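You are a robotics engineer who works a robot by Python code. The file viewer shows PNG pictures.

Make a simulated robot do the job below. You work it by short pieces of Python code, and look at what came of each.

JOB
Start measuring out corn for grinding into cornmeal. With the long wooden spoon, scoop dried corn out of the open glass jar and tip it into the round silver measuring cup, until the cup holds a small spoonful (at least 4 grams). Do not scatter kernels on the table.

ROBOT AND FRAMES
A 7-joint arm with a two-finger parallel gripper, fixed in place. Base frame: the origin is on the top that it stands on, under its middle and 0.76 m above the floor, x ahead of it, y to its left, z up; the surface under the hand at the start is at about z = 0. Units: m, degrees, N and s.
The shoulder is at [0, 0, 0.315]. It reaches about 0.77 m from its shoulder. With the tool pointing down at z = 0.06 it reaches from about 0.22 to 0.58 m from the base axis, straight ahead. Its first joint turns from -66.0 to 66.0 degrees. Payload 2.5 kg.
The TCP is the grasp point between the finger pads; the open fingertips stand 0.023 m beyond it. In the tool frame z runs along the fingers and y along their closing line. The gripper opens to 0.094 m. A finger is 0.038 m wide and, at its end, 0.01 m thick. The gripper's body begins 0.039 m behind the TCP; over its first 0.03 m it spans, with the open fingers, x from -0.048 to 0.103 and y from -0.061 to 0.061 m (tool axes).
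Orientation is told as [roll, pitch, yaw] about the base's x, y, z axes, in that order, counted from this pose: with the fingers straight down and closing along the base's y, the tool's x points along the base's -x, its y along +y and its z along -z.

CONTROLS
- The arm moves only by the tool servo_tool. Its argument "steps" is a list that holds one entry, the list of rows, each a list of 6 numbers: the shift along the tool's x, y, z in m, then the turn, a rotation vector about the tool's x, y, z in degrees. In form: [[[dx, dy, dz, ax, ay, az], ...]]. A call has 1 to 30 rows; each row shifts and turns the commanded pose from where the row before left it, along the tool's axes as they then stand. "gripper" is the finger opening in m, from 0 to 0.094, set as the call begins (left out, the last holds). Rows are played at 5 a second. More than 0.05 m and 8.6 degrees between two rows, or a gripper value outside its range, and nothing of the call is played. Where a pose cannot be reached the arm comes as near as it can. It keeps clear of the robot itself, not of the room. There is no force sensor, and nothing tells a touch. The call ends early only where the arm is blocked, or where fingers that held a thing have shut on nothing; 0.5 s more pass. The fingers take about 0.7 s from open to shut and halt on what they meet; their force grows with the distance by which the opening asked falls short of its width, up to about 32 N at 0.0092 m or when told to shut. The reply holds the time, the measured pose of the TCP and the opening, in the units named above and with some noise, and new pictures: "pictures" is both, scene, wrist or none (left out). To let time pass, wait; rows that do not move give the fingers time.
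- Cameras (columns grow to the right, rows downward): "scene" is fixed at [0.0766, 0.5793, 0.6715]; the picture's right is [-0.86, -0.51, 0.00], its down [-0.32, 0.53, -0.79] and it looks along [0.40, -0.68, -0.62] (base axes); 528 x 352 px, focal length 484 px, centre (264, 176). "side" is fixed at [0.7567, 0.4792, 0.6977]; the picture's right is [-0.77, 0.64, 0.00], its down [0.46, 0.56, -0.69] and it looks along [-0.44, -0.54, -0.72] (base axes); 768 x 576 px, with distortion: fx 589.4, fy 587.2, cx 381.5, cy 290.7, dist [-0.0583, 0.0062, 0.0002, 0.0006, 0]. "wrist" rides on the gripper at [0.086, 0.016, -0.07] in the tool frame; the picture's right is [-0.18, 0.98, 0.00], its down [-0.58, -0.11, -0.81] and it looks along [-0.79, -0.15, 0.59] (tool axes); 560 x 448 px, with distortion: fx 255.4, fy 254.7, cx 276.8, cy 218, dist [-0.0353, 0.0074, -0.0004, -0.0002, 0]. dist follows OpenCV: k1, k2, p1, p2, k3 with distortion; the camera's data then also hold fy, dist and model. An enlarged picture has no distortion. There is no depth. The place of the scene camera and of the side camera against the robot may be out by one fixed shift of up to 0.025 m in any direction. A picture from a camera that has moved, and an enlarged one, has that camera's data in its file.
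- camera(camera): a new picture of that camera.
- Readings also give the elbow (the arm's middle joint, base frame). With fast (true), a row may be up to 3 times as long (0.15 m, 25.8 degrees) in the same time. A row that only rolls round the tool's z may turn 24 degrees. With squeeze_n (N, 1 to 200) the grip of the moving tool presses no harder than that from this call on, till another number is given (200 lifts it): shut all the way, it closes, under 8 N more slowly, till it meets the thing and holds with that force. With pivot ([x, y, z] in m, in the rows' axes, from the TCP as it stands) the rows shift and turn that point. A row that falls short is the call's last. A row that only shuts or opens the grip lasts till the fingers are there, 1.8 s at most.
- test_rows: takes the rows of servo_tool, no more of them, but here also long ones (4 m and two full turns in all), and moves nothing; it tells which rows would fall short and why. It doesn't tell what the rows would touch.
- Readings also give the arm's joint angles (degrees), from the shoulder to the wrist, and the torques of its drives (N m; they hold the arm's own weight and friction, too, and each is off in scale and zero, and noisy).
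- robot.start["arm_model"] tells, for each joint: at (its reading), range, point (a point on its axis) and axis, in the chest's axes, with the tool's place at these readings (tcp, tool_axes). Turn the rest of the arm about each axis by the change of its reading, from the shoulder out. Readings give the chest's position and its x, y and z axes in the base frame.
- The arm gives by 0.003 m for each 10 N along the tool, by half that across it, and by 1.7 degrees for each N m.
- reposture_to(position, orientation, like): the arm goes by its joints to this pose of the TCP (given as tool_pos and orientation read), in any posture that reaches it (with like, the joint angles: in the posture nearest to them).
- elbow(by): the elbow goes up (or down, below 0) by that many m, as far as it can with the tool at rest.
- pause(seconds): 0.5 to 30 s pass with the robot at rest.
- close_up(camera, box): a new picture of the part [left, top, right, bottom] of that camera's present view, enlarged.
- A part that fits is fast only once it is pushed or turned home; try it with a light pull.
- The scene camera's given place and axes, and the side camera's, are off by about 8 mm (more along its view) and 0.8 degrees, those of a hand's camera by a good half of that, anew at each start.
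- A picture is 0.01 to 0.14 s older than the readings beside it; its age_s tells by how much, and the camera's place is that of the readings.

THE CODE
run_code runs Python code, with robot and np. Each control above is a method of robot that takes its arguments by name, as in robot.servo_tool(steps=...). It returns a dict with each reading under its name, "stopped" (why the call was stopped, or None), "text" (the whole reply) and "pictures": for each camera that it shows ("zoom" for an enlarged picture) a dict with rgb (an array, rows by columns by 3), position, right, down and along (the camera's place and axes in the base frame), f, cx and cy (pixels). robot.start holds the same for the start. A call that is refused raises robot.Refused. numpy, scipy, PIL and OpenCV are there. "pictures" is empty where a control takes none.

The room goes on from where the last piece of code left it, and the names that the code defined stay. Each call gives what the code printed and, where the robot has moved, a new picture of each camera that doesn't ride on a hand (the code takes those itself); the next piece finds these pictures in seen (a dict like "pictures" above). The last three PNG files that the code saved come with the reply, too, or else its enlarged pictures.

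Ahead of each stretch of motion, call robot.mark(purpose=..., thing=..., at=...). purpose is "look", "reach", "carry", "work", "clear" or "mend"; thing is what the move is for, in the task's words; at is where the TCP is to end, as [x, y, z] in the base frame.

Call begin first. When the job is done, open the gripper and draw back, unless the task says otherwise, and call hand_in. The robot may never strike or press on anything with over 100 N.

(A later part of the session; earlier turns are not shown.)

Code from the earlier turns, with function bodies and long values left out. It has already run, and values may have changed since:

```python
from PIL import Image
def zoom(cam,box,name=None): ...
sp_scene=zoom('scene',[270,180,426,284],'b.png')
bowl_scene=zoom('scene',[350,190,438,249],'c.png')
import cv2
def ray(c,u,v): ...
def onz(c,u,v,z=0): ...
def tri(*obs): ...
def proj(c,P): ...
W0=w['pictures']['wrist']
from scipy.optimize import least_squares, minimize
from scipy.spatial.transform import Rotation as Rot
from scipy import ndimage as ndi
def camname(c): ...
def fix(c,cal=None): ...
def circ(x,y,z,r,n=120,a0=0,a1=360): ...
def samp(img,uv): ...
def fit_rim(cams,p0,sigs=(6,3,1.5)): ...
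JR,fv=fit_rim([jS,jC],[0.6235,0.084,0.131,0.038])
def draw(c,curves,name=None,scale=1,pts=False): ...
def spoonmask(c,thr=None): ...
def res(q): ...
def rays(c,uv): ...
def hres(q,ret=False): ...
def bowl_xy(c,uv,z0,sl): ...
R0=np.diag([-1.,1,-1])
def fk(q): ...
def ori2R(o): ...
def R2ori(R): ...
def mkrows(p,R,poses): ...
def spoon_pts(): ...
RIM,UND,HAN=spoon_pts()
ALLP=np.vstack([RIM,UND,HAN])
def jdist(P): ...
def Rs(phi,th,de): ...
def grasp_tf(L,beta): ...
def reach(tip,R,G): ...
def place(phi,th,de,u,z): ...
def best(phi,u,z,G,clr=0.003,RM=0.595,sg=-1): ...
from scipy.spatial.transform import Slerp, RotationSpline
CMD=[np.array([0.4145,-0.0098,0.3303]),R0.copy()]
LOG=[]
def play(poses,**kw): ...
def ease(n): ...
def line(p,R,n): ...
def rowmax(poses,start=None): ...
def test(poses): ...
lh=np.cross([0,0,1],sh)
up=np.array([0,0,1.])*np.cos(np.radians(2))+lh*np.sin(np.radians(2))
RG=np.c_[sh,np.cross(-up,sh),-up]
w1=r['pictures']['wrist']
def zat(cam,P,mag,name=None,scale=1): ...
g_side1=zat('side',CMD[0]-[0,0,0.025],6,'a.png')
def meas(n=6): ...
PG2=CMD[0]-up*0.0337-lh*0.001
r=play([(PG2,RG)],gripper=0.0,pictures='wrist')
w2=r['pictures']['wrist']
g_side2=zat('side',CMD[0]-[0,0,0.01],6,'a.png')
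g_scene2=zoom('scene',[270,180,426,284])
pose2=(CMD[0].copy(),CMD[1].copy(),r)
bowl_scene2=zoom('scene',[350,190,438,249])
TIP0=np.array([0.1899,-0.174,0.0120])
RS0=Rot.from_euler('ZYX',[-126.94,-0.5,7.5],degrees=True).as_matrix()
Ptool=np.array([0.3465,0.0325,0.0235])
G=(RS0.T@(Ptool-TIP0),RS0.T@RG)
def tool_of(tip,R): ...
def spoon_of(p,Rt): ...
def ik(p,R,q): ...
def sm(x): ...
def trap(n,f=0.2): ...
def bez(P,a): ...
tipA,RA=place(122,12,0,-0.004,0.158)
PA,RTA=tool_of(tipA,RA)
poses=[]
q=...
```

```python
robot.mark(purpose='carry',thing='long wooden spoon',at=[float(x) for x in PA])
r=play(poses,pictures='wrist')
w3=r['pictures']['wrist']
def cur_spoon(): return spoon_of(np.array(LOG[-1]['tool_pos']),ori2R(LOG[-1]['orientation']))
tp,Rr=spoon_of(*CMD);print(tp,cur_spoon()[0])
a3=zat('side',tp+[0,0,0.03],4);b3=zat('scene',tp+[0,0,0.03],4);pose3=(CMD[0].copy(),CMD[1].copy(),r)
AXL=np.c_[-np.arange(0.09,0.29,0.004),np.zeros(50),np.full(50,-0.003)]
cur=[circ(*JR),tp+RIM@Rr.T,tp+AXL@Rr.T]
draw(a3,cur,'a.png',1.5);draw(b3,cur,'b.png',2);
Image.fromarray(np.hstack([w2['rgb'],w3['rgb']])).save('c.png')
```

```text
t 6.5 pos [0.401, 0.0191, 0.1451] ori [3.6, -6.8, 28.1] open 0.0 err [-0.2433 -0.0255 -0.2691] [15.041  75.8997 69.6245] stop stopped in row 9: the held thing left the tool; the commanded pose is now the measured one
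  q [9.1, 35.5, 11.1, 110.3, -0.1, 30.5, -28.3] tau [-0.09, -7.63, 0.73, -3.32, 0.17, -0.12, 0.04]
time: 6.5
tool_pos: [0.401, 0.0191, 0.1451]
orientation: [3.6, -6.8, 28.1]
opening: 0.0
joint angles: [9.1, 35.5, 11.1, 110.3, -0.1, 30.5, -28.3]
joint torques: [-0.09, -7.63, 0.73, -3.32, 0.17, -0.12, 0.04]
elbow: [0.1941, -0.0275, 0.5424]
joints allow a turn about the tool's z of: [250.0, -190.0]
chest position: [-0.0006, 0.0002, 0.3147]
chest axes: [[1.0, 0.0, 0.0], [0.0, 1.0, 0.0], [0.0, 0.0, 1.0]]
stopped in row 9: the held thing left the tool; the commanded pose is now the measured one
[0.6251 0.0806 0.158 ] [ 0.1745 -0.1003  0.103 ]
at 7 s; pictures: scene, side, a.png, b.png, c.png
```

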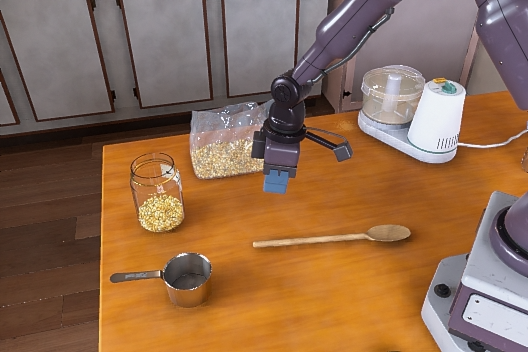

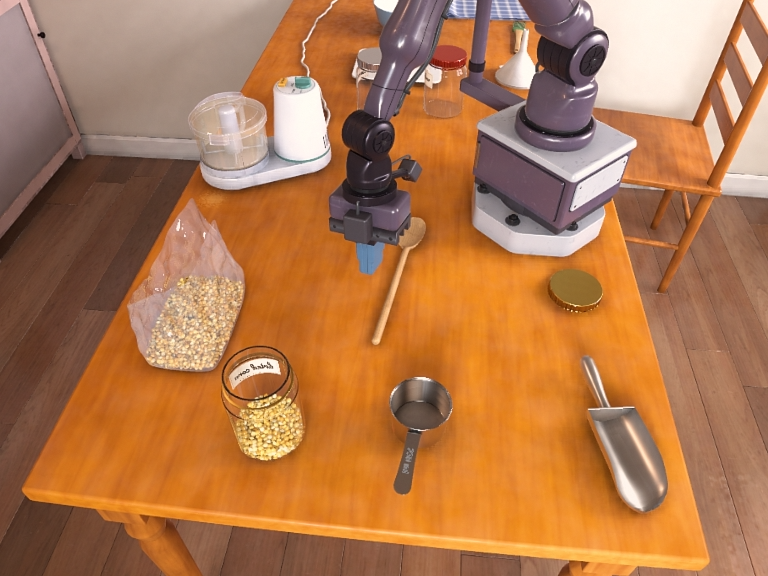

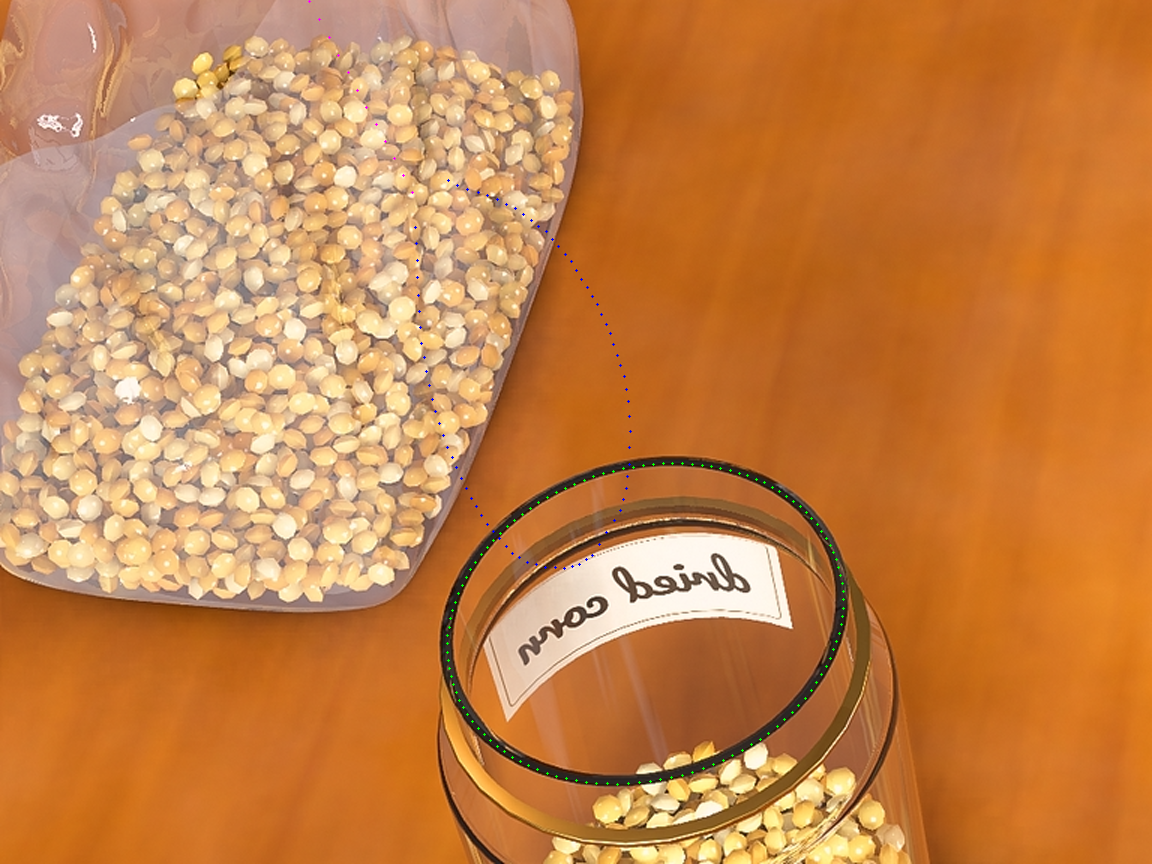

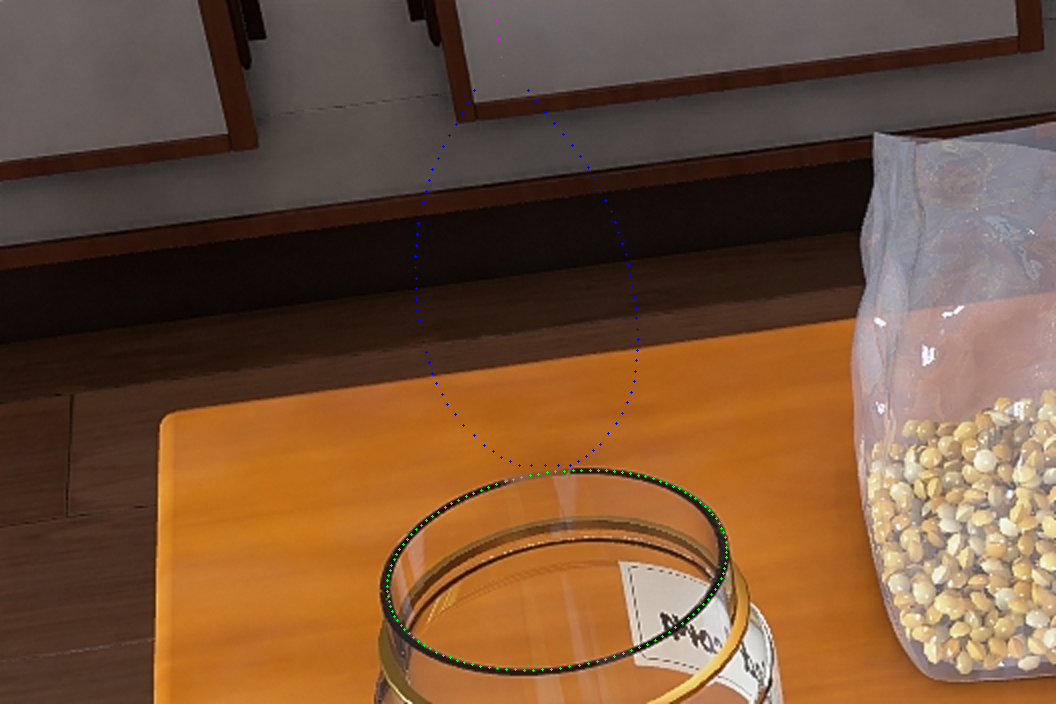

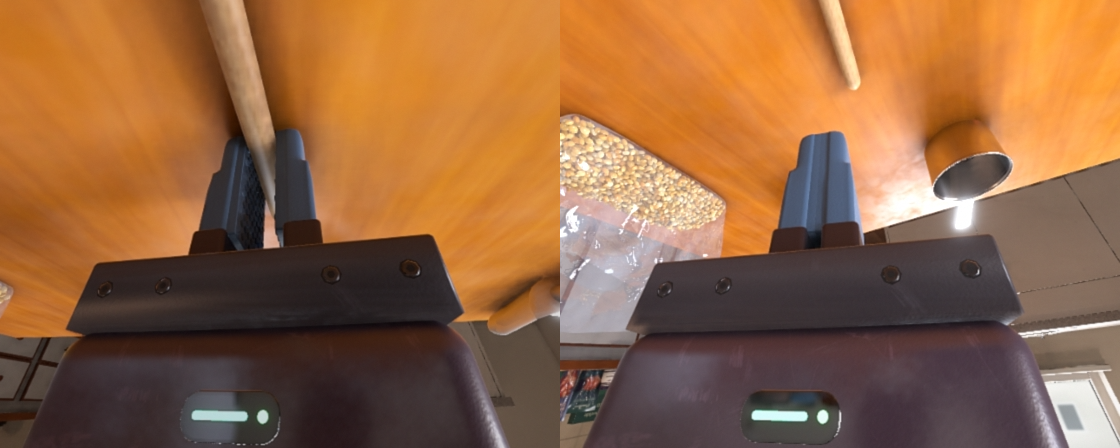

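```python
CMD=[np.array(r['tool_pos']),ori2R(r['orientation'])]
print('end at grasp',tri((fix(g_side2),389,410),(fix(g_scene2),36,261)))
print('end before  ',tri((fix(g_side1),399,464),(fix(sp_scene),36.5,263.5)))
print('finger corner',tri((fix(g_side2),361,377),(fix(g_scene2),56,244.5)))
hS4=zoom('side',[300,212,484,350],'a.png');hC4=zoom('scene',[245,180,421,297]);Image.fromarray(hC4['rgb']).resize((1056,704),Image.LANCZOS).save('b.png')
bC4=zoom('scene',[340,205,428,264]);bS4=zoom('side',[350,190,478,286])
Image.fromarray(np.hstack([np.vstack([bowl_scene['rgb'],bowl_scene2['rgb']]),np.vstack([bC4['rgb'],bS4['rgb'][100:452,100:628]])])).save('c.png')
```

```text
end at grasp (array([0.3672, 0.0586, 0.0051]), [0.0011, 0.0011])
end before   (array([0.3663, 0.0594, 0.0047]), [0.0008, 0.0008])
finger corner (array([0.3641, 0.0434, 0.0039]), [0.0024, 0.0024])
at 7 s; pictures: a.png, b.png, c.png
```

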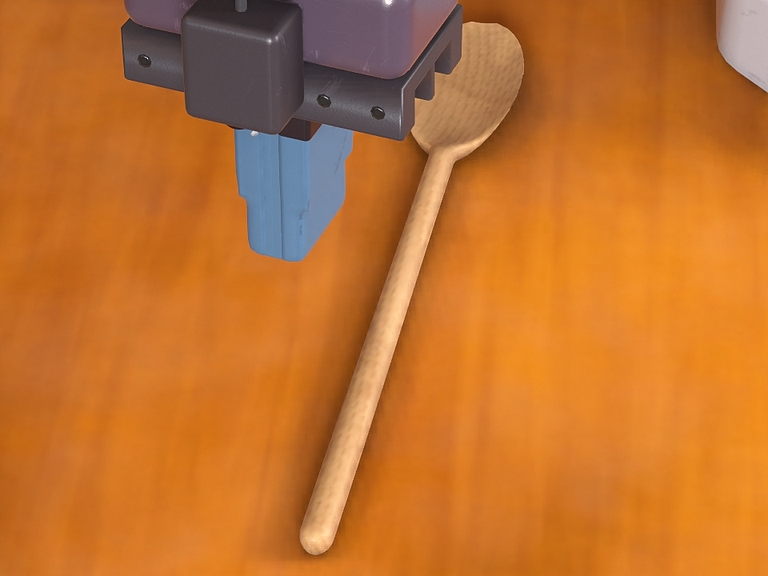

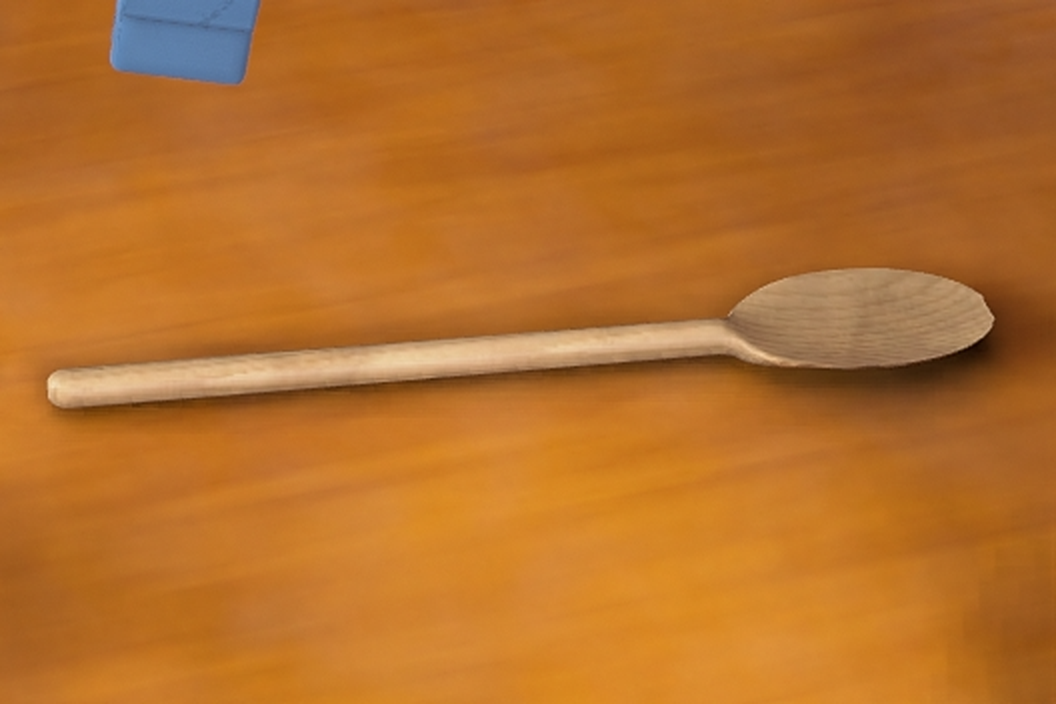

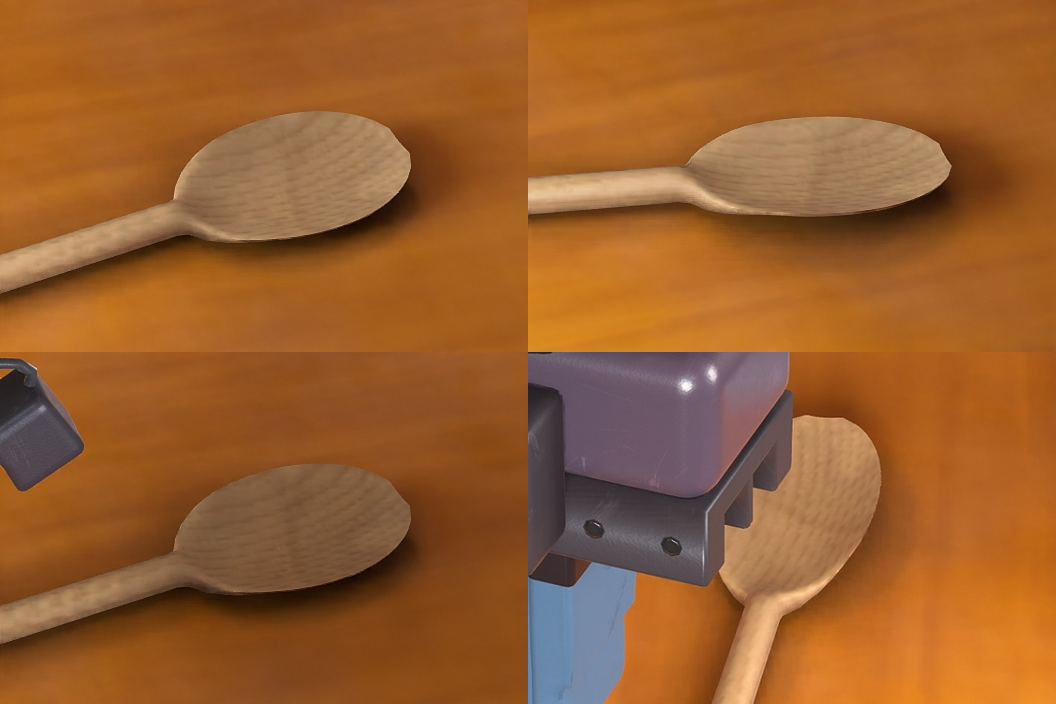

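```python
def contour(c,seed,thr=0.29):
    im=cv2.GaussianBlur(c['rgb'].astype(np.float32),(0,0),0.8)
    rr=im[...,2]/(im[...,0]+1);m=((rr>thr)&(rr<0.78)).astype(np.uint8)
    bad=cv2.dilate((rr>=0.78).astype(np.uint8),np.ones((15,15),np.uint8))
    m=cv2.morphologyEx(m,cv2.MORPH_OPEN,np.ones((5,5),np.uint8))
    n,l=cv2.connectedComponents(m);m=(l==l[seed[1],seed[0]]).astype(np.uint8)
    cn=max(cv2.findContours(m,cv2.RETR_EXTERNAL,cv2.CHAIN_APPROX_NONE)[0],key=len)[:,0]
    H,Wd=m.shape
    k=(cn[:,0]>2)&(cn[:,0]<Wd-3)&(cn[:,1]>2)&(cn[:,1]<H-3)&(bad[cn[:,1],cn[:,0]]==0)
    return cn[k].astype(float)
cS=contour(hS4,(380,350));cC=contour(hC4,(200,181))
E0=tri((fix(hS4),317,538),(fix(hC4),34,193.5))[0];N0=tri((fix(hS4),443,155),(fix(hC4),362,168))[0];print(E0,N0)
s0=(N0-E0)/np.linalg.norm(N0-E0);l0=np.cross([0,0,1],s0);l0/=np.linalg.norm(l0)
a=cS[(cS[:,1]>180)&(cS[:,1]<515)];b=cC[(cC[:,0]>45)&(cC[:,0]<350)]
sets=[(hS4,a[::2]),(hS4,a[1::2]),(hC4,b[::2]),(hC4,b[1::2])]
rr_=least_squares(hres,[0,0,0,0,.006,0,.006,0],loss='soft_l1',f_scale=0.0002);print(rr_.x,np.std(rr_.fun))
E4,N4,s4,info=hres(rr_.x,True);print(E4,N4,s4,np.degrees(np.arctan2(s4[1],s4[0])))
print(tri((fix(bS4),379,163.5),(fix(bC4),412,140.5)),tri((fix(bS4),416,165.5),(fix(bC4),423,166)))
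cbS=contour(bS4,(400,260));cbC=contour(bC4,(300,170))
def bxy(c,uv,z0,roll):
    p,d=rays(c,uv);n=np.array([0,0,1.])-0.01*s4-np.tan(np.radians(roll))*l0;t=((np.r_[N4[:2],z0]-p)@n)/(d@n);P=p+d*t[:,None]-E4
    return np.c_[P@s4,P@l0]
im=np.full((1200,1500,3),255,np.uint8)
for i,roll in enumerate((-5,-9,-13)):
  for j,z0 in enumerate((0.011,0.013)):
    for c,cn,col in((bS4,cbS,(255,0,0)),(bC4,cbC,(0,0,255))):
        for a,b in bxy(c,cn,z0,roll):
            if a>0.195: cv2.circle(im,(int((a-0.19)*6000)+750*j,int(200+400*i-b*6000)),1,col,-1)
    for x,y,_ in RIM: cv2.circle(im,(int((0.293+x-0.19)*6000)+750*j,int(200+400*i-y*6000)),2,(0,160,0),-1)
    cv2.line(im,(0,200+400*i),(1500,200+400*i),(0,0,0))
Image.fromarray(im).save('a.png')
fz=zoom('wrist',[190,100,340,220],'b.png')
fz2=zat('scene',CMD[0],6,'c.png',2)
```

```text
[0.4217 0.0536 0.0049] [ 0.2548 -0.0693  0.0074]
[-0.0003  0.0015 -0.0007  0.0022  0.0063 -0.0052  0.0063 -0.0028] 0.00016047036553575234
[0.4215 0.0539 0.0064] [ 0.2544 -0.0687  0.0096] [-0.8063 -0.5913  0.0156] -143.74803038145203
(array([ 0.1903, -0.1244,  0.0114]), [0.0017, 0.0017]) (array([ 0.1836, -0.1149,  0.0123]), [0.0011, 0.0011])
at 7 s; pictures: a.png, b.png, c.png
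```

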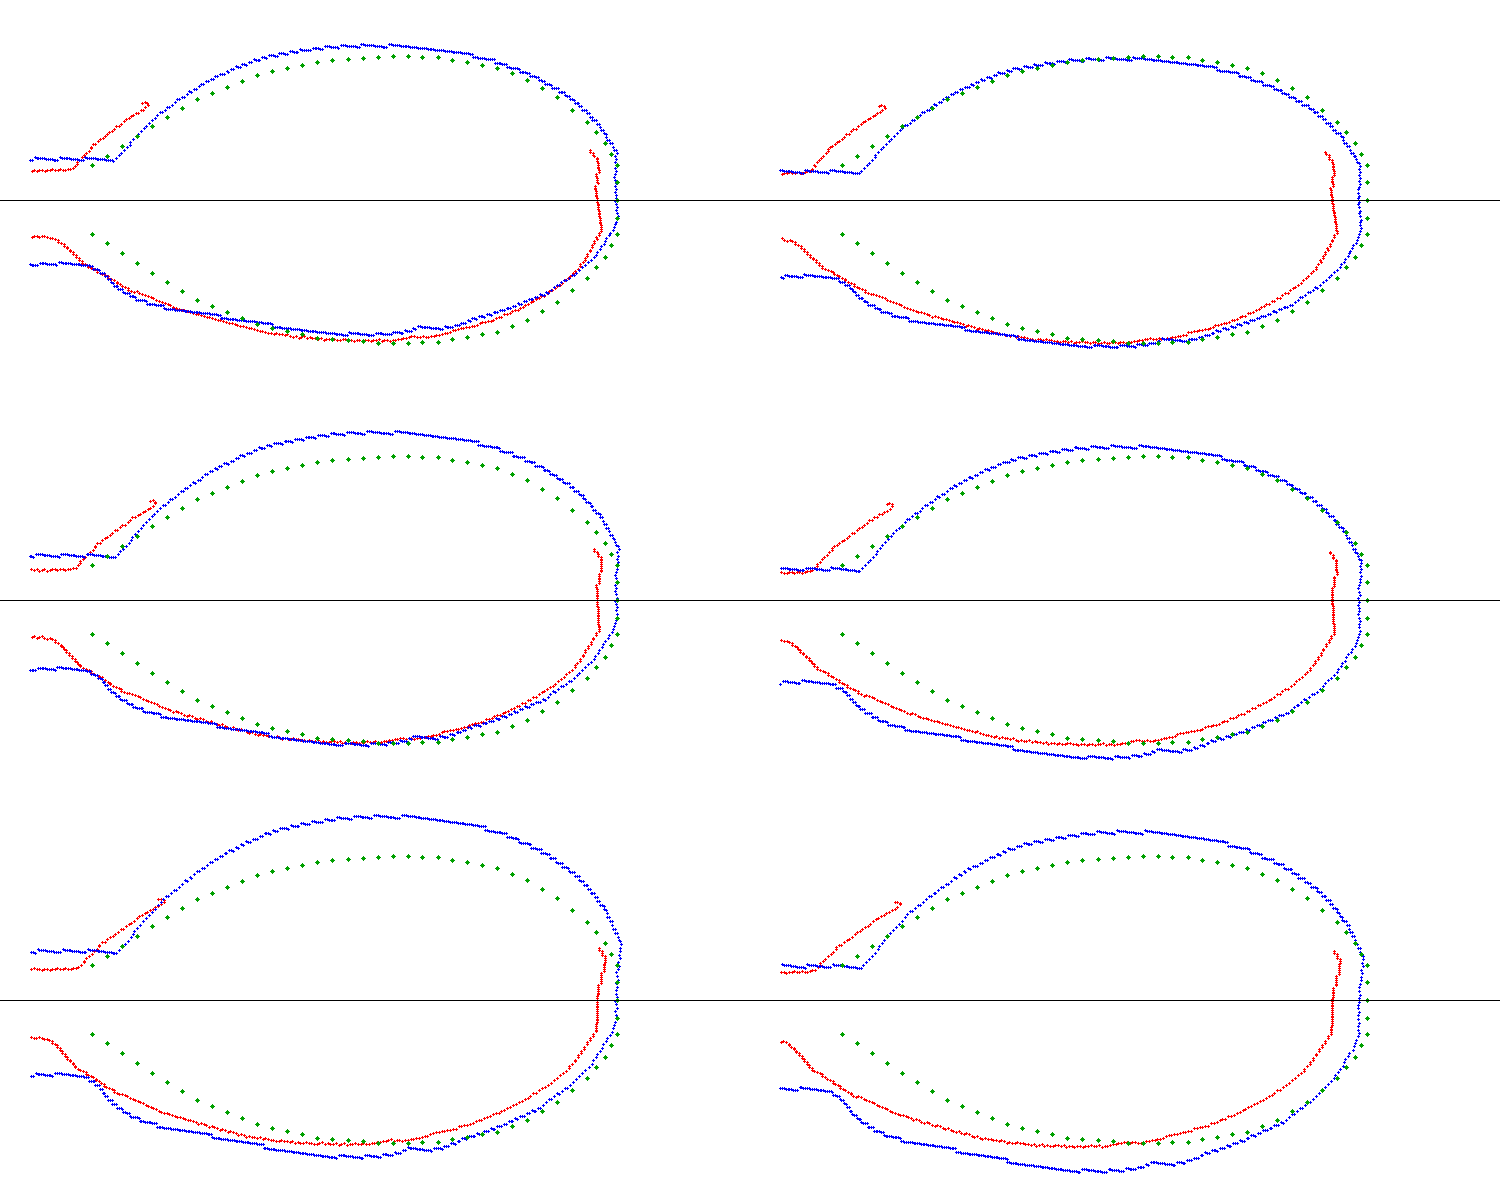

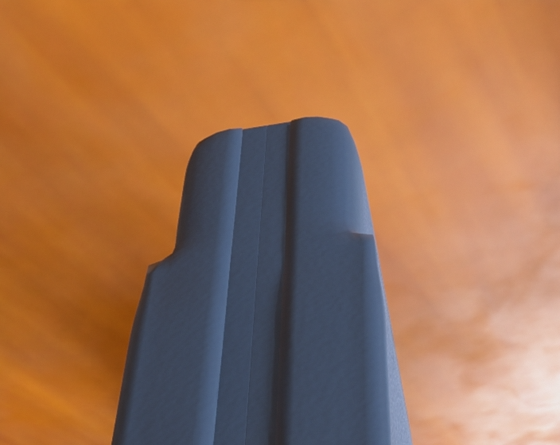

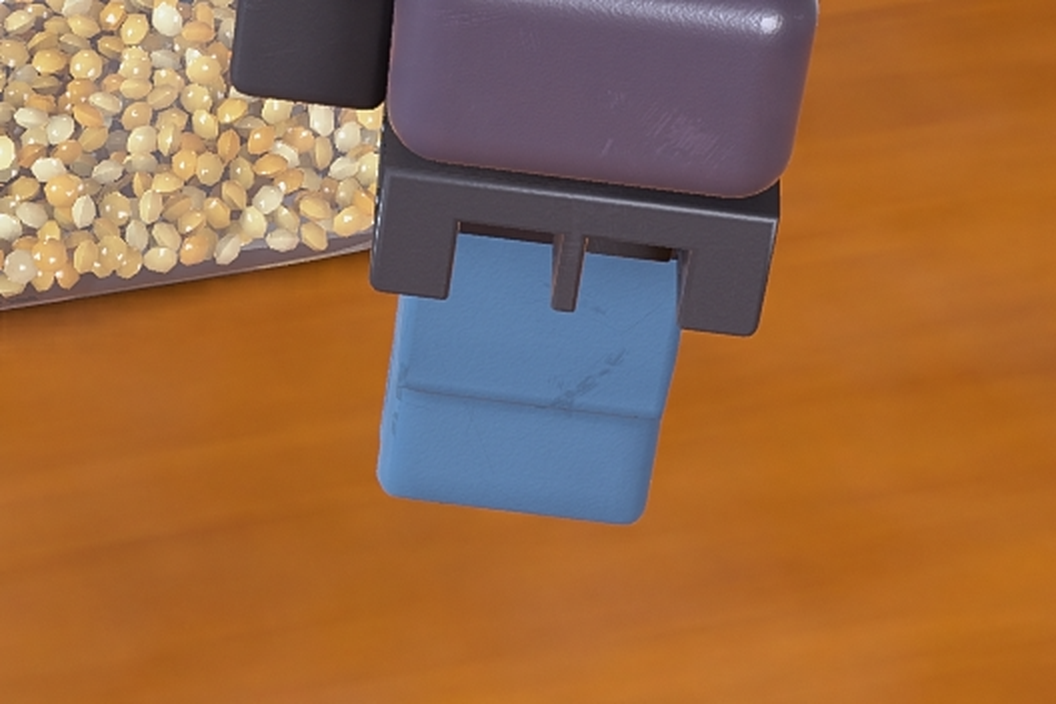

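```python
sh=np.r_[s4[:2],0]/np.linalg.norm(s4[:2]);lh=np.cross([0,0,1],sh);up=np.array([0,0,1.])
RG=np.c_[sh,np.cross(-up,sh),-up];HG=E4+s4*0.059
PG=np.r_[HG[:2]+[0.0003,0.001],0.0232];print(PG,R2ori(RG))
sl=Slerp([0,1],Rot.from_matrix([CMD[1],RG]))
poses=[(bez([CMD[0],PG+[0,0,0.09],PG+[0,0,0.04],PG],a),sl(min(1,a*1.3)).as_matrix()) for a in ease(9)]
print(rowmax(poses))
robot.mark(purpose='mend',thing='long wooden spoon',at=[float(x) for x in PG])
r=play(poses,gripper=0.034,pictures='wrist')
w5=r['pictures']['wrist'];Image.fromarray(w5['rgb']).resize((1120,896),Image.LANCZOS).save('c.png')
g_side5=zat('side',CMD[0]-[0,0,0.01],6,'a.png');g_scene5=zat('scene',CMD[0]-[0,0,0.01],6,'b.png',2);pose5=(CMD[0].copy(),CMD[1].copy(),r)
```

```text
[0.3742 0.02   0.0232] [ 0.     0.    36.252]
(np.float64(0.022627030949662553), np.float64(2.493987028797103))
t 8.6 pos [0.3732, 0.0201, 0.0236] ori [0.1, 0.2, 36.0] open 0.0341 err [-0.001   0.0001  0.0004] [-0.0371  0.2205 -0.2521] stop None
  q [-0.4, 53.5, 3.1, 108.8, -8.3, 18.1, -25.8] tau [-0.64, -9.21, 0.04, -2.04, 0.07, -0.17, 0.13]
at 9 s; pictures: scene, side, c.png, a.png, b.png
```

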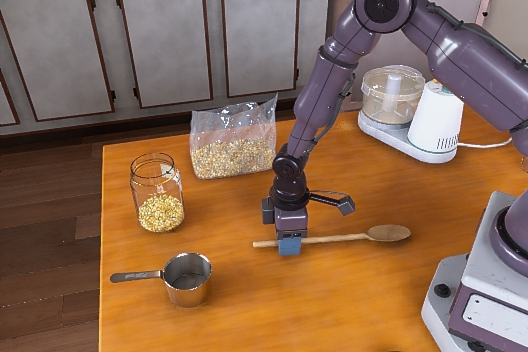

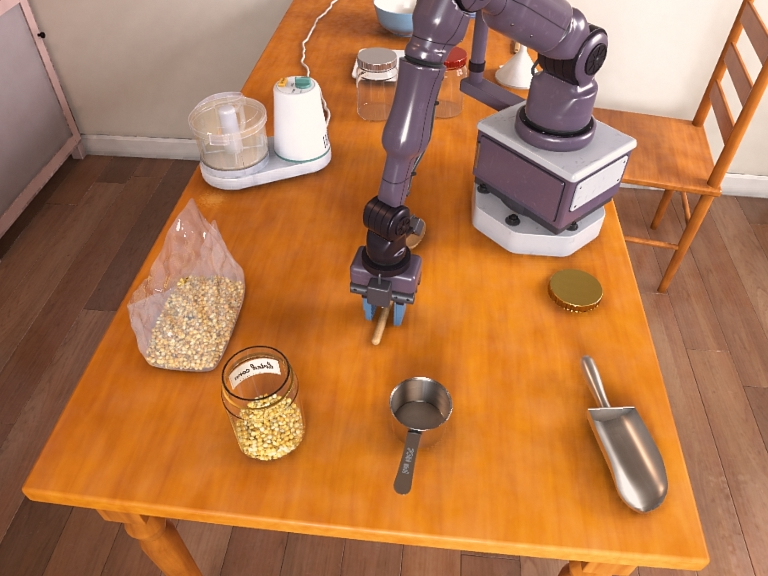

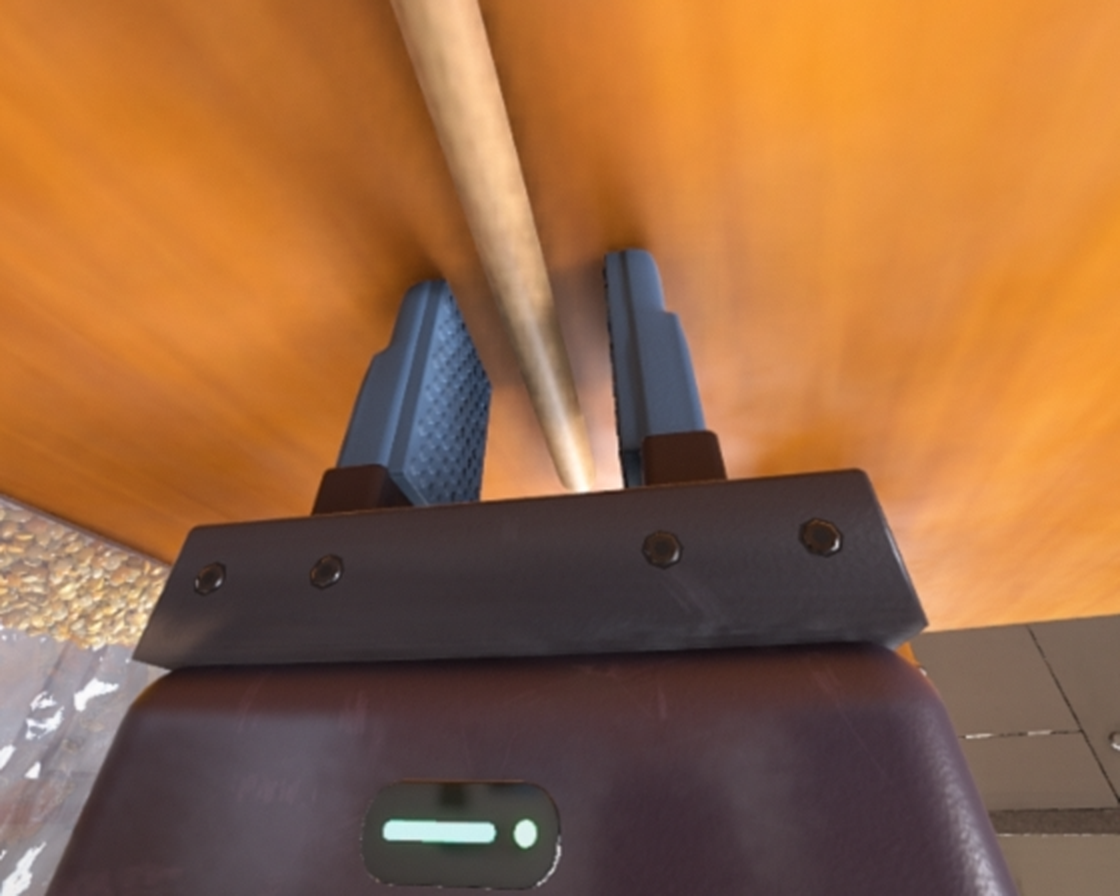

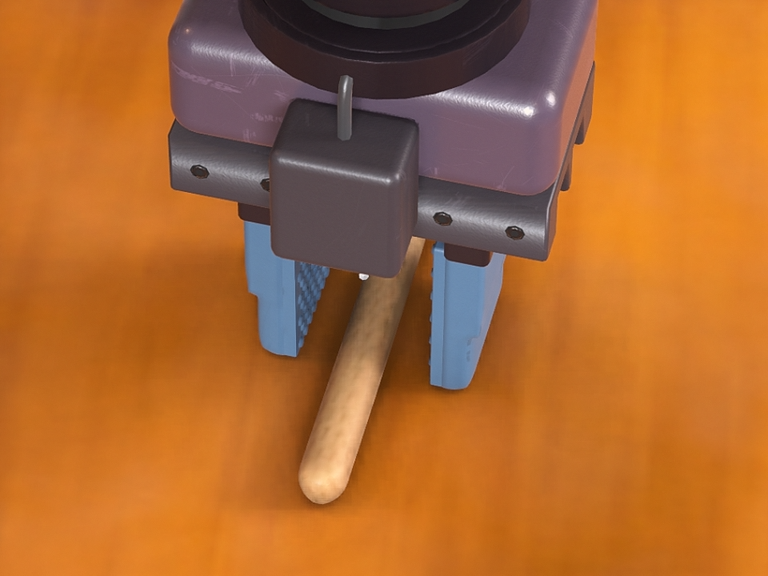

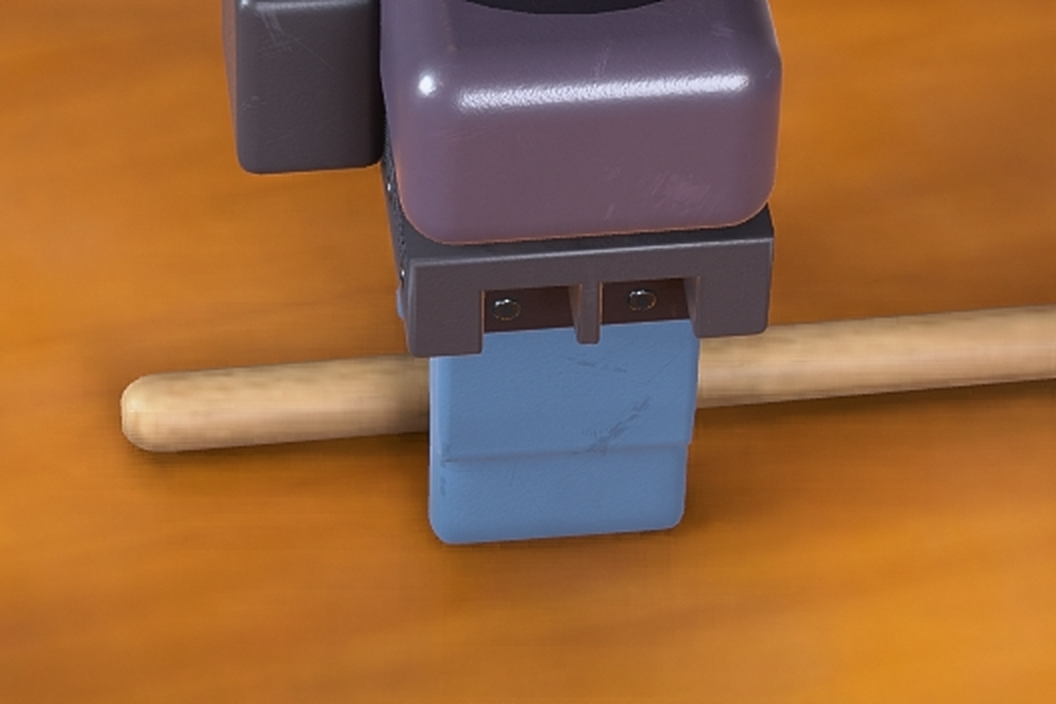

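```python
# wrist camera in the tool frame
WT=dict(W0);WT.pop('rgb')
WT['position']=np.array([0.086,0.0162,-0.0695])
for k in('right','down','along'): WT[k]=R0.T@W0[k]
obs=[((0.019,-0.017,0.023),(223,139.3)),((-0.019,-0.017,0.023),(245.3,192)),((0.019,0.017,0.023),(302.5,126)),
     ((0.019,-0.02,0.023),(216.3,140.7)),((-0.019,-0.02,0.023),(240.7,193)),((0.019,0.02,0.023),(309,125.7)),
     ((0.019,-0.047,0.023),(162.5,149.5)),((-0.019,-0.047,0.023),(196,199)),((0.019,0.047,0.023),(375.5,116.5))]
for P,uv in obs: print(proj(WT,np.array(P))[0]-uv)
def wfix(q):
    c=dict(WT);c['position']=WT['position']+q[:3];R=Rot.from_rotvec(q[3:]).as_matrix()
    for k in('right','down','along'): c[k]=R@WT[k]
    return c
def wres(q): return np.r_[np.concatenate([proj(wfix(q),np.array(P))[0]-uv for P,uv in obs])/0.5,q[:3]/0.003,q[3:]/0.006]
rw=least_squares(wres,np.zeros(6));print(rw.x,rw.fun);WC=wfix(rw.x)
def handle_edges(pic,rows=range(4,124,4)):
    im=pic['rgb'].astype(float);rr=im[...,2]/(im[...,0]+1);o=[]
    for v in rows:
        x=ndi.gaussian_filter1d(rr[v-1:v+2].mean(0),0.7);c=int(220+v*0.28);pk=np.median(x[c-6:c+6]);ed=[]
        for sg in(-1,1):
            bg=np.median(x[c+sg*36-3:c+sg*36+3]);th=(pk+bg)/2;u=c
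            while x[u]>th and 0<u<559: u+=sg
            ed.append(u-sg*(th-x[u])/(x[u-sg]-x[u]+1e-9))
        o.append((v,*ed))
    return np.array(o)
def handle_in_tool(pic,tg):
    e=handle_edges(pic);D=np.array([ray(WC,u,v)[1] for v,a,b in e for u in(a,b)]);p=WC['position'];sg=np.tile([1,-1],len(e))
    def f(q):
        A=np.array([0,q[0],q[1]]);s_=np.array([1,q[2],q[3]]);s_=s_/np.linalg.norm(s_)
        n=np.cross(D,s_);nn=np.linalg.norm(n,axis=1);n/=nn[:,None];t=np.einsum('ij,ij->i',np.cross(D,np.tile(p-A,(len(D),1))),n)/nn
        return np.abs(n@(p-A))-np.interp(t+tg,[.01,.05,.09,.13,.19],[.0064,.00634,.00615,.0058,.00545])
    o=least_squares(f,[0,0.017,0,0],loss='soft_l1',f_scale=0.0002);return o.x,np.std(o.fun)
print(handle_in_tool(w2,0.034));print(handle_in_tool(w5,0.059));print(handle_in_tool(w1,0.034))
print(tri((fix(g_side5),431,385),(fix(g_scene5),214.5,258)),tri((fix(g_side5),323,480),(fix(g_scene5),80,206)))
```

```text
[8.0256 6.4815]
[7.7816 8.1756]
[5.3421 7.7042]
[8.2883 6.1154]
[7.2057 7.8133]
[5.9515 6.9106]
[6.6755 6.3484]
[6.8774 7.3826]
[5.6951 6.1027]
[-0.0005  0.0018  0.0001  0.0017 -0.0248 -0.012 ] [ 1.4657 -1.6756  3.0353  3.3274 -2.6009  1.5456  1.8625 -2.4648  1.8431
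  2.5557 -1.2843  0.0392 -2.599  -2.4425  0.731   1.3135 -1.0773 -0.7504
 -0.1737  0.5984  0.0446  0.2813 -4.1342 -1.9997]
(array([-0.0005,  0.0209, -0.0244,  0.0908]), np.float64(0.0001262740738159939))
(array([-0.0017,  0.0244, -0.0131, -0.0093]), np.float64(0.00011200652904452357))
(array([ 0.6725, -0.2214, -7.233 ,  1.7079]), np.float64(2.888035284961061e-05))
(array([ 0.3781,  0.0444, -0.0018]), [0.0006, 0.0006]) (array([0.4219, 0.0537, 0.0046]), [0.0006, 0.0006])
at 9 s; pictures: none, as the robot has not moved
```

```python
for uv in((565,226),(636,175),(517,170),(585,112)):
    p,d=ray(fix(g_scene2),uv[0]/2,uv[1]/2);Pt=np.array([0.3465,0.0325,0.0235]);Rt=pose2[1]
    p=Rt.T@(p-Pt);d=Rt.T@d;print('cam box',p+d*(0.03-p[1])/d[1])
robot.mark(purpose='mend',thing='long wooden spoon',at=[float(x) for x in PG])
r=play([(CMD[0],CMD[1])],gripper=0.0,pictures='wrist');w6=r['pictures']['wrist'];pose6=(CMD[0].copy(),CMD[1].copy(),r)
wz6=zoom('wrist',[150,0,400,200])
hC6=zoom('scene',[245,165,421,282]);hS6=zoom('side',[300,212,484,350])
PL=CMD[0]+[0.004,0.006,0.05]
robot.mark(purpose='carry',thing='long wooden spoon',at=[float(x) for x in PL])
r=play([(bez([CMD[0],CMD[0]+[0,0,0.025],PL],a),CMD[1]) for a in ease(5)],pictures='wrist');w7=r['pictures']['wrist'];pose7=(CMD[0].copy(),CMD[1].copy(),r)
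wz7=zoom('wrist',[150,0,400,200])
hC7=zoom('scene',[245,165,421,282]);hS7=zoom('side',[300,200,484,338],'a.png')
Image.fromarray(np.vstack([hC6['rgb'],hC7['rgb']])).resize((1056,1408),Image.LANCZOS).save('b.png')
Image.fromarray(np.hstack([wz6['rgb'],wz7['rgb']])).save('c.png')
```

```text
cam box [ 0.09    0.03   -0.0702]
cam box [ 0.1096  0.03   -0.0807]
cam box [ 0.0736  0.03   -0.094 ]
cam box [ 0.0916  0.03   -0.1069]
t 9.4 pos [0.3734, 0.0204, 0.0236] ori [0.0, 0.2, 36.1] open 0.0111 err [-0.0008  0.0004  0.0004] [-0.1181  0.1614 -0.152 ] stop None
  q [-0.5, 53.5, 3.1, 108.8, -8.3, 18.1, -25.8] tau [0.05, -8.84, 0.09, -1.99, 0.05, 0.0, 0.08]
t 10.8 pos [0.3782, 0.027, 0.0734] ori [0.0, 0.2, 36.0] open 0.0111 err [-0.      0.001   0.0002] [-0.1179  0.1615 -0.252 ] stop None
  q [-0.5, 45.3, 4.4, 110.8, -7.6, 24.3, -25.6] tau [-0.42, -8.56, 0.19, -2.9, 0.08, 0.08, 0.12]
at 11 s; pictures: scene, side, a.png, b.png, c.png
```

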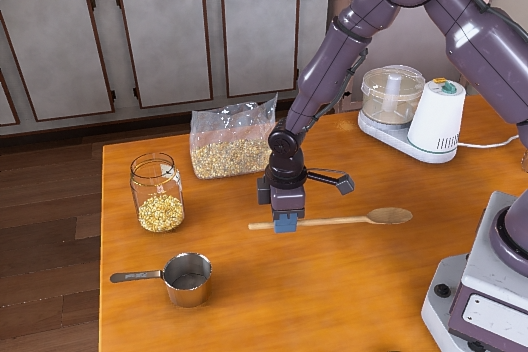

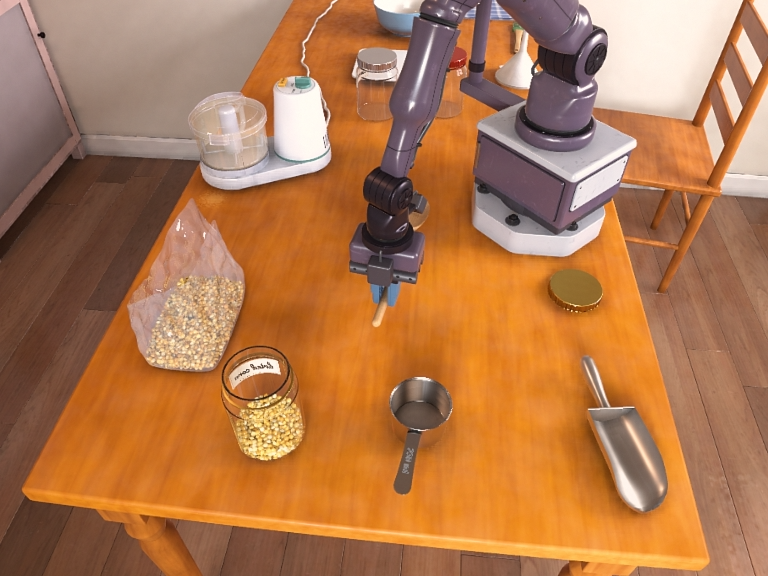

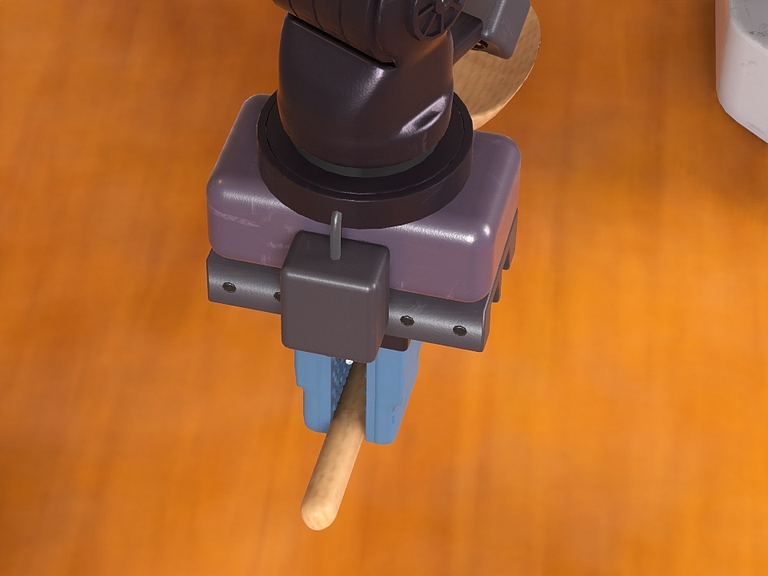

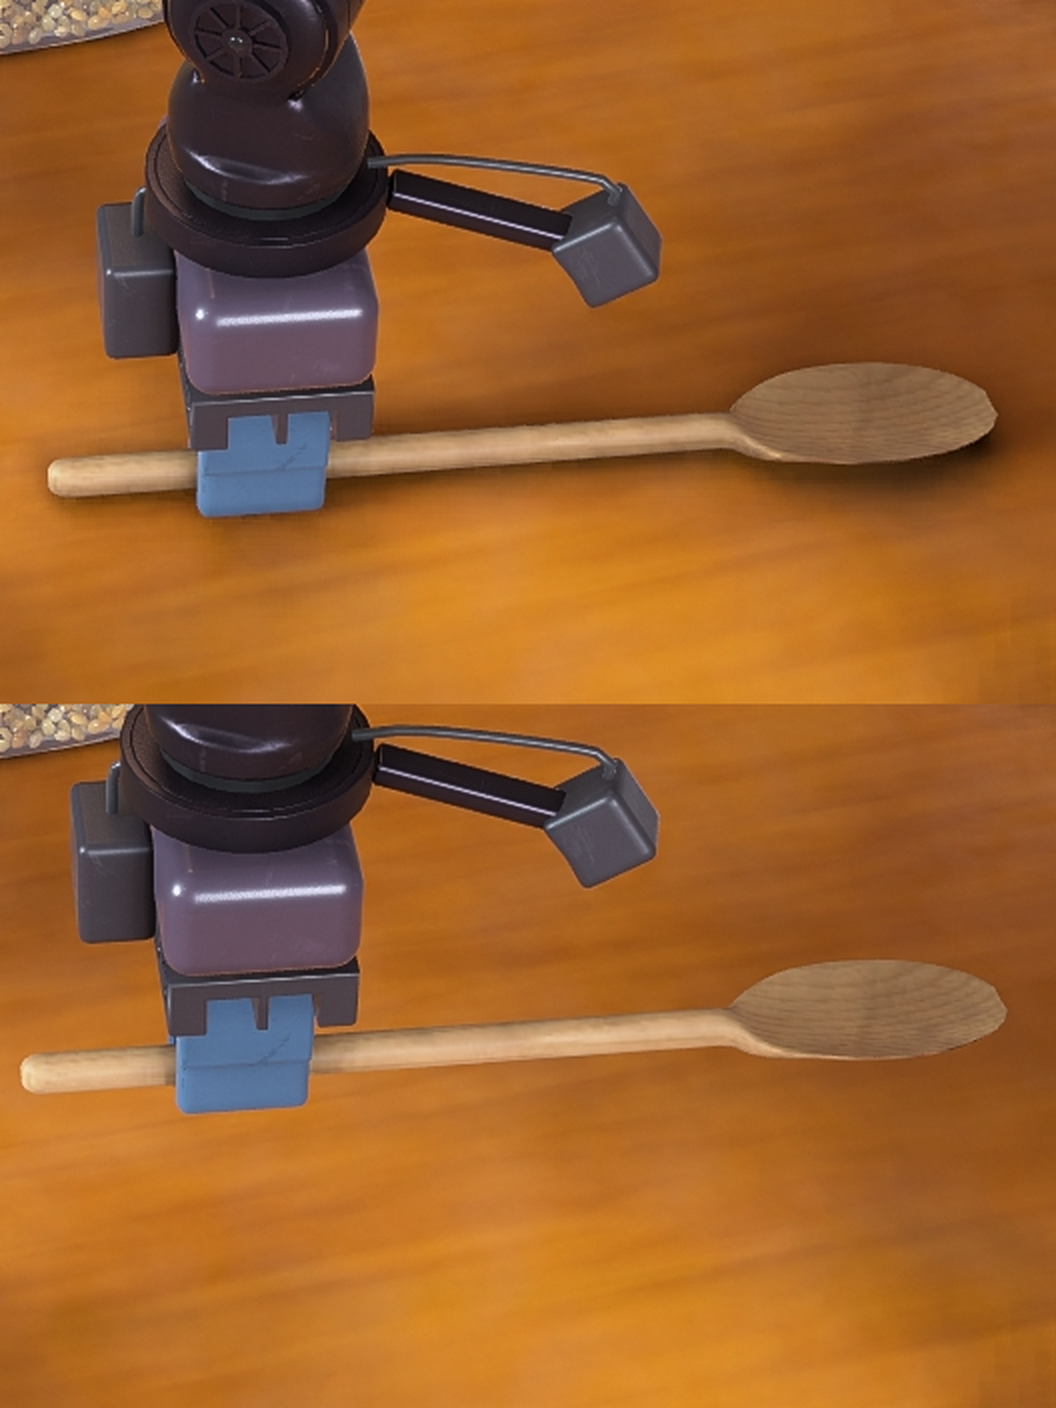

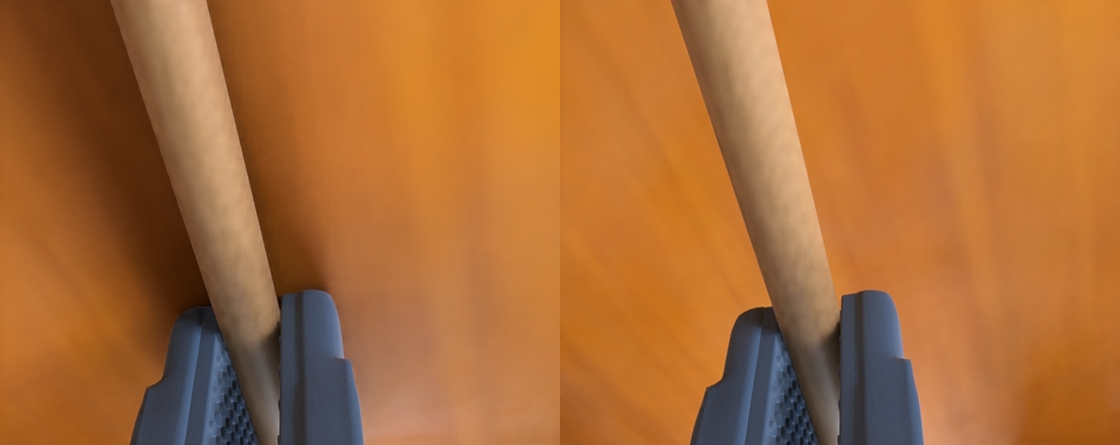

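```python
TIP0=np.array([0.1865,-0.1192,0.0122])
RS0=Rot.from_euler('ZYX',[-143.75,-0.5,-5.5],degrees=True).as_matrix()
Ptool=np.array([0.3734,0.0204,0.0236])+[-0.0007,-0.0015,-0.0012];Rtool=ori2R([0.03,0.2,36.05])
G=(RS0.T@(Ptool-TIP0),RS0.T@Rtool);print(G)
print(proj(fix(hC6),TIP0)*2,proj(fix(hC7),TIP0+[0.0048,0.0066,0.0498])*2+[0,704])
print(handle_in_tool(w6,0.059),handle_in_tool(w7,0.059))
CAMB=np.array([(x,y,z) for x,z in((0.092,-0.06),(0.103,-0.066),(0.114,-0.075),(0.0736,-0.085),(0.083,-0.072),(0.097,-0.105),(0.106,-0.09)) for y in(0,0.016,0.034)])
def camdist(tip,R):
    p,Rt=tool_of(tip,R);return np.abs(jdist(p+CAMB@Rt.T)).min()
stations=[(-0.004,0.158),(-0.008,0.03),(-0.005,0.007),(0.015,0.007),(0.036,0.008),(0.042,0.02),(0.042,0.04),(0.042,0.06),(0.042,0.08),(0.041,0.098),(0.035,0.112),(0.035,0.128)]
for phi in (-45,-55,-65,-75,-85,-90,-95,-100,-110):
    print(phi,[best(phi,u,z,G,RM=0.594,sg=1) for u,z in stations[1:]])
for u,z,th in((-0.008,0.007,7),(0.015,0.007,17),(0.036,0.008,25)): print(camdist(*place(-95,th,0,u,z)))
for phi in(-95,-100,-105,-110): print(phi,reach(*place(phi,12,0,-0.004,0.158),G))
```

```text
(array([-0.2317, -0.0024,  0.012 ]), array([[ 1.    , -0.0035, -0.0052],
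       [-0.003 , -0.9954,  0.0953],
       [-0.0055, -0.0953, -0.9954]]))
[[987.5089 399.5328]] [[995.7061 993.7533]]
(array([-0.001 ,  0.0212, -0.0059,  0.0068]), np.float64(4.204334582710919e-05)) (array([-0.0013,  0.023 , -0.0208,  0.1178]), np.float64(0.00013393432503324673))
-45 [None, None, None, None, None, None, None, (48, 7), (57, 0), (63, 0), (75, 0)]
-55 [None, None, None, None, None, None, None, (48, 6), (57, 0), (63, 0), (75, 0)]
-65 [None, None, None, None, None, None, (39, 10), (48, 5), (57, 2), (63, 0), (75, 0)]
-75 [None, None, None, None, None, (33, 9), (40, 7), (48, 5), (57, 4), (63, 4), (75, 5)]
-85 [(7, 8), (6, 9), (15, 7), (24, 6), (29, 5), (34, 5), (40, 5), (48, 6), (57, 7), (63, 8), (74, 11)]
-90 [(8, 4), (8, 5), (16, 4), (25, 3), (29, 3), (34, 3), (40, 4), (48, 6), (57, 8), (62, 10), (74, 14)]
-95 [(9, 1), (8, 1), (17, 1), (25, 1), (30, 1), (34, 2), (40, 3), (48, 6), (57, 10), (62, 12), (74, 18)]
-100 [(9, 0), (8, 0), (17, 0), (25, 0), (30, 0), (34, 1), (40, 3), (48, 6), (56, 11), (62, 15), (73, 21)]
-110 [(9, 0), (8, 0), (17, 0), (25, 0), (30, 0), (34, 0), (41, 2), (48, 8), (56, 14), (60, 18), (68, 24)]
0.018511750716769932
0.023647042247876088
0.027801639232550836
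-95 0.6042024900796996
-100 0.5934892617216359
-105 0.5830403726622053
-110 0.5729519408739981
at 11 s; pictures: none, as the robot has not moved
```

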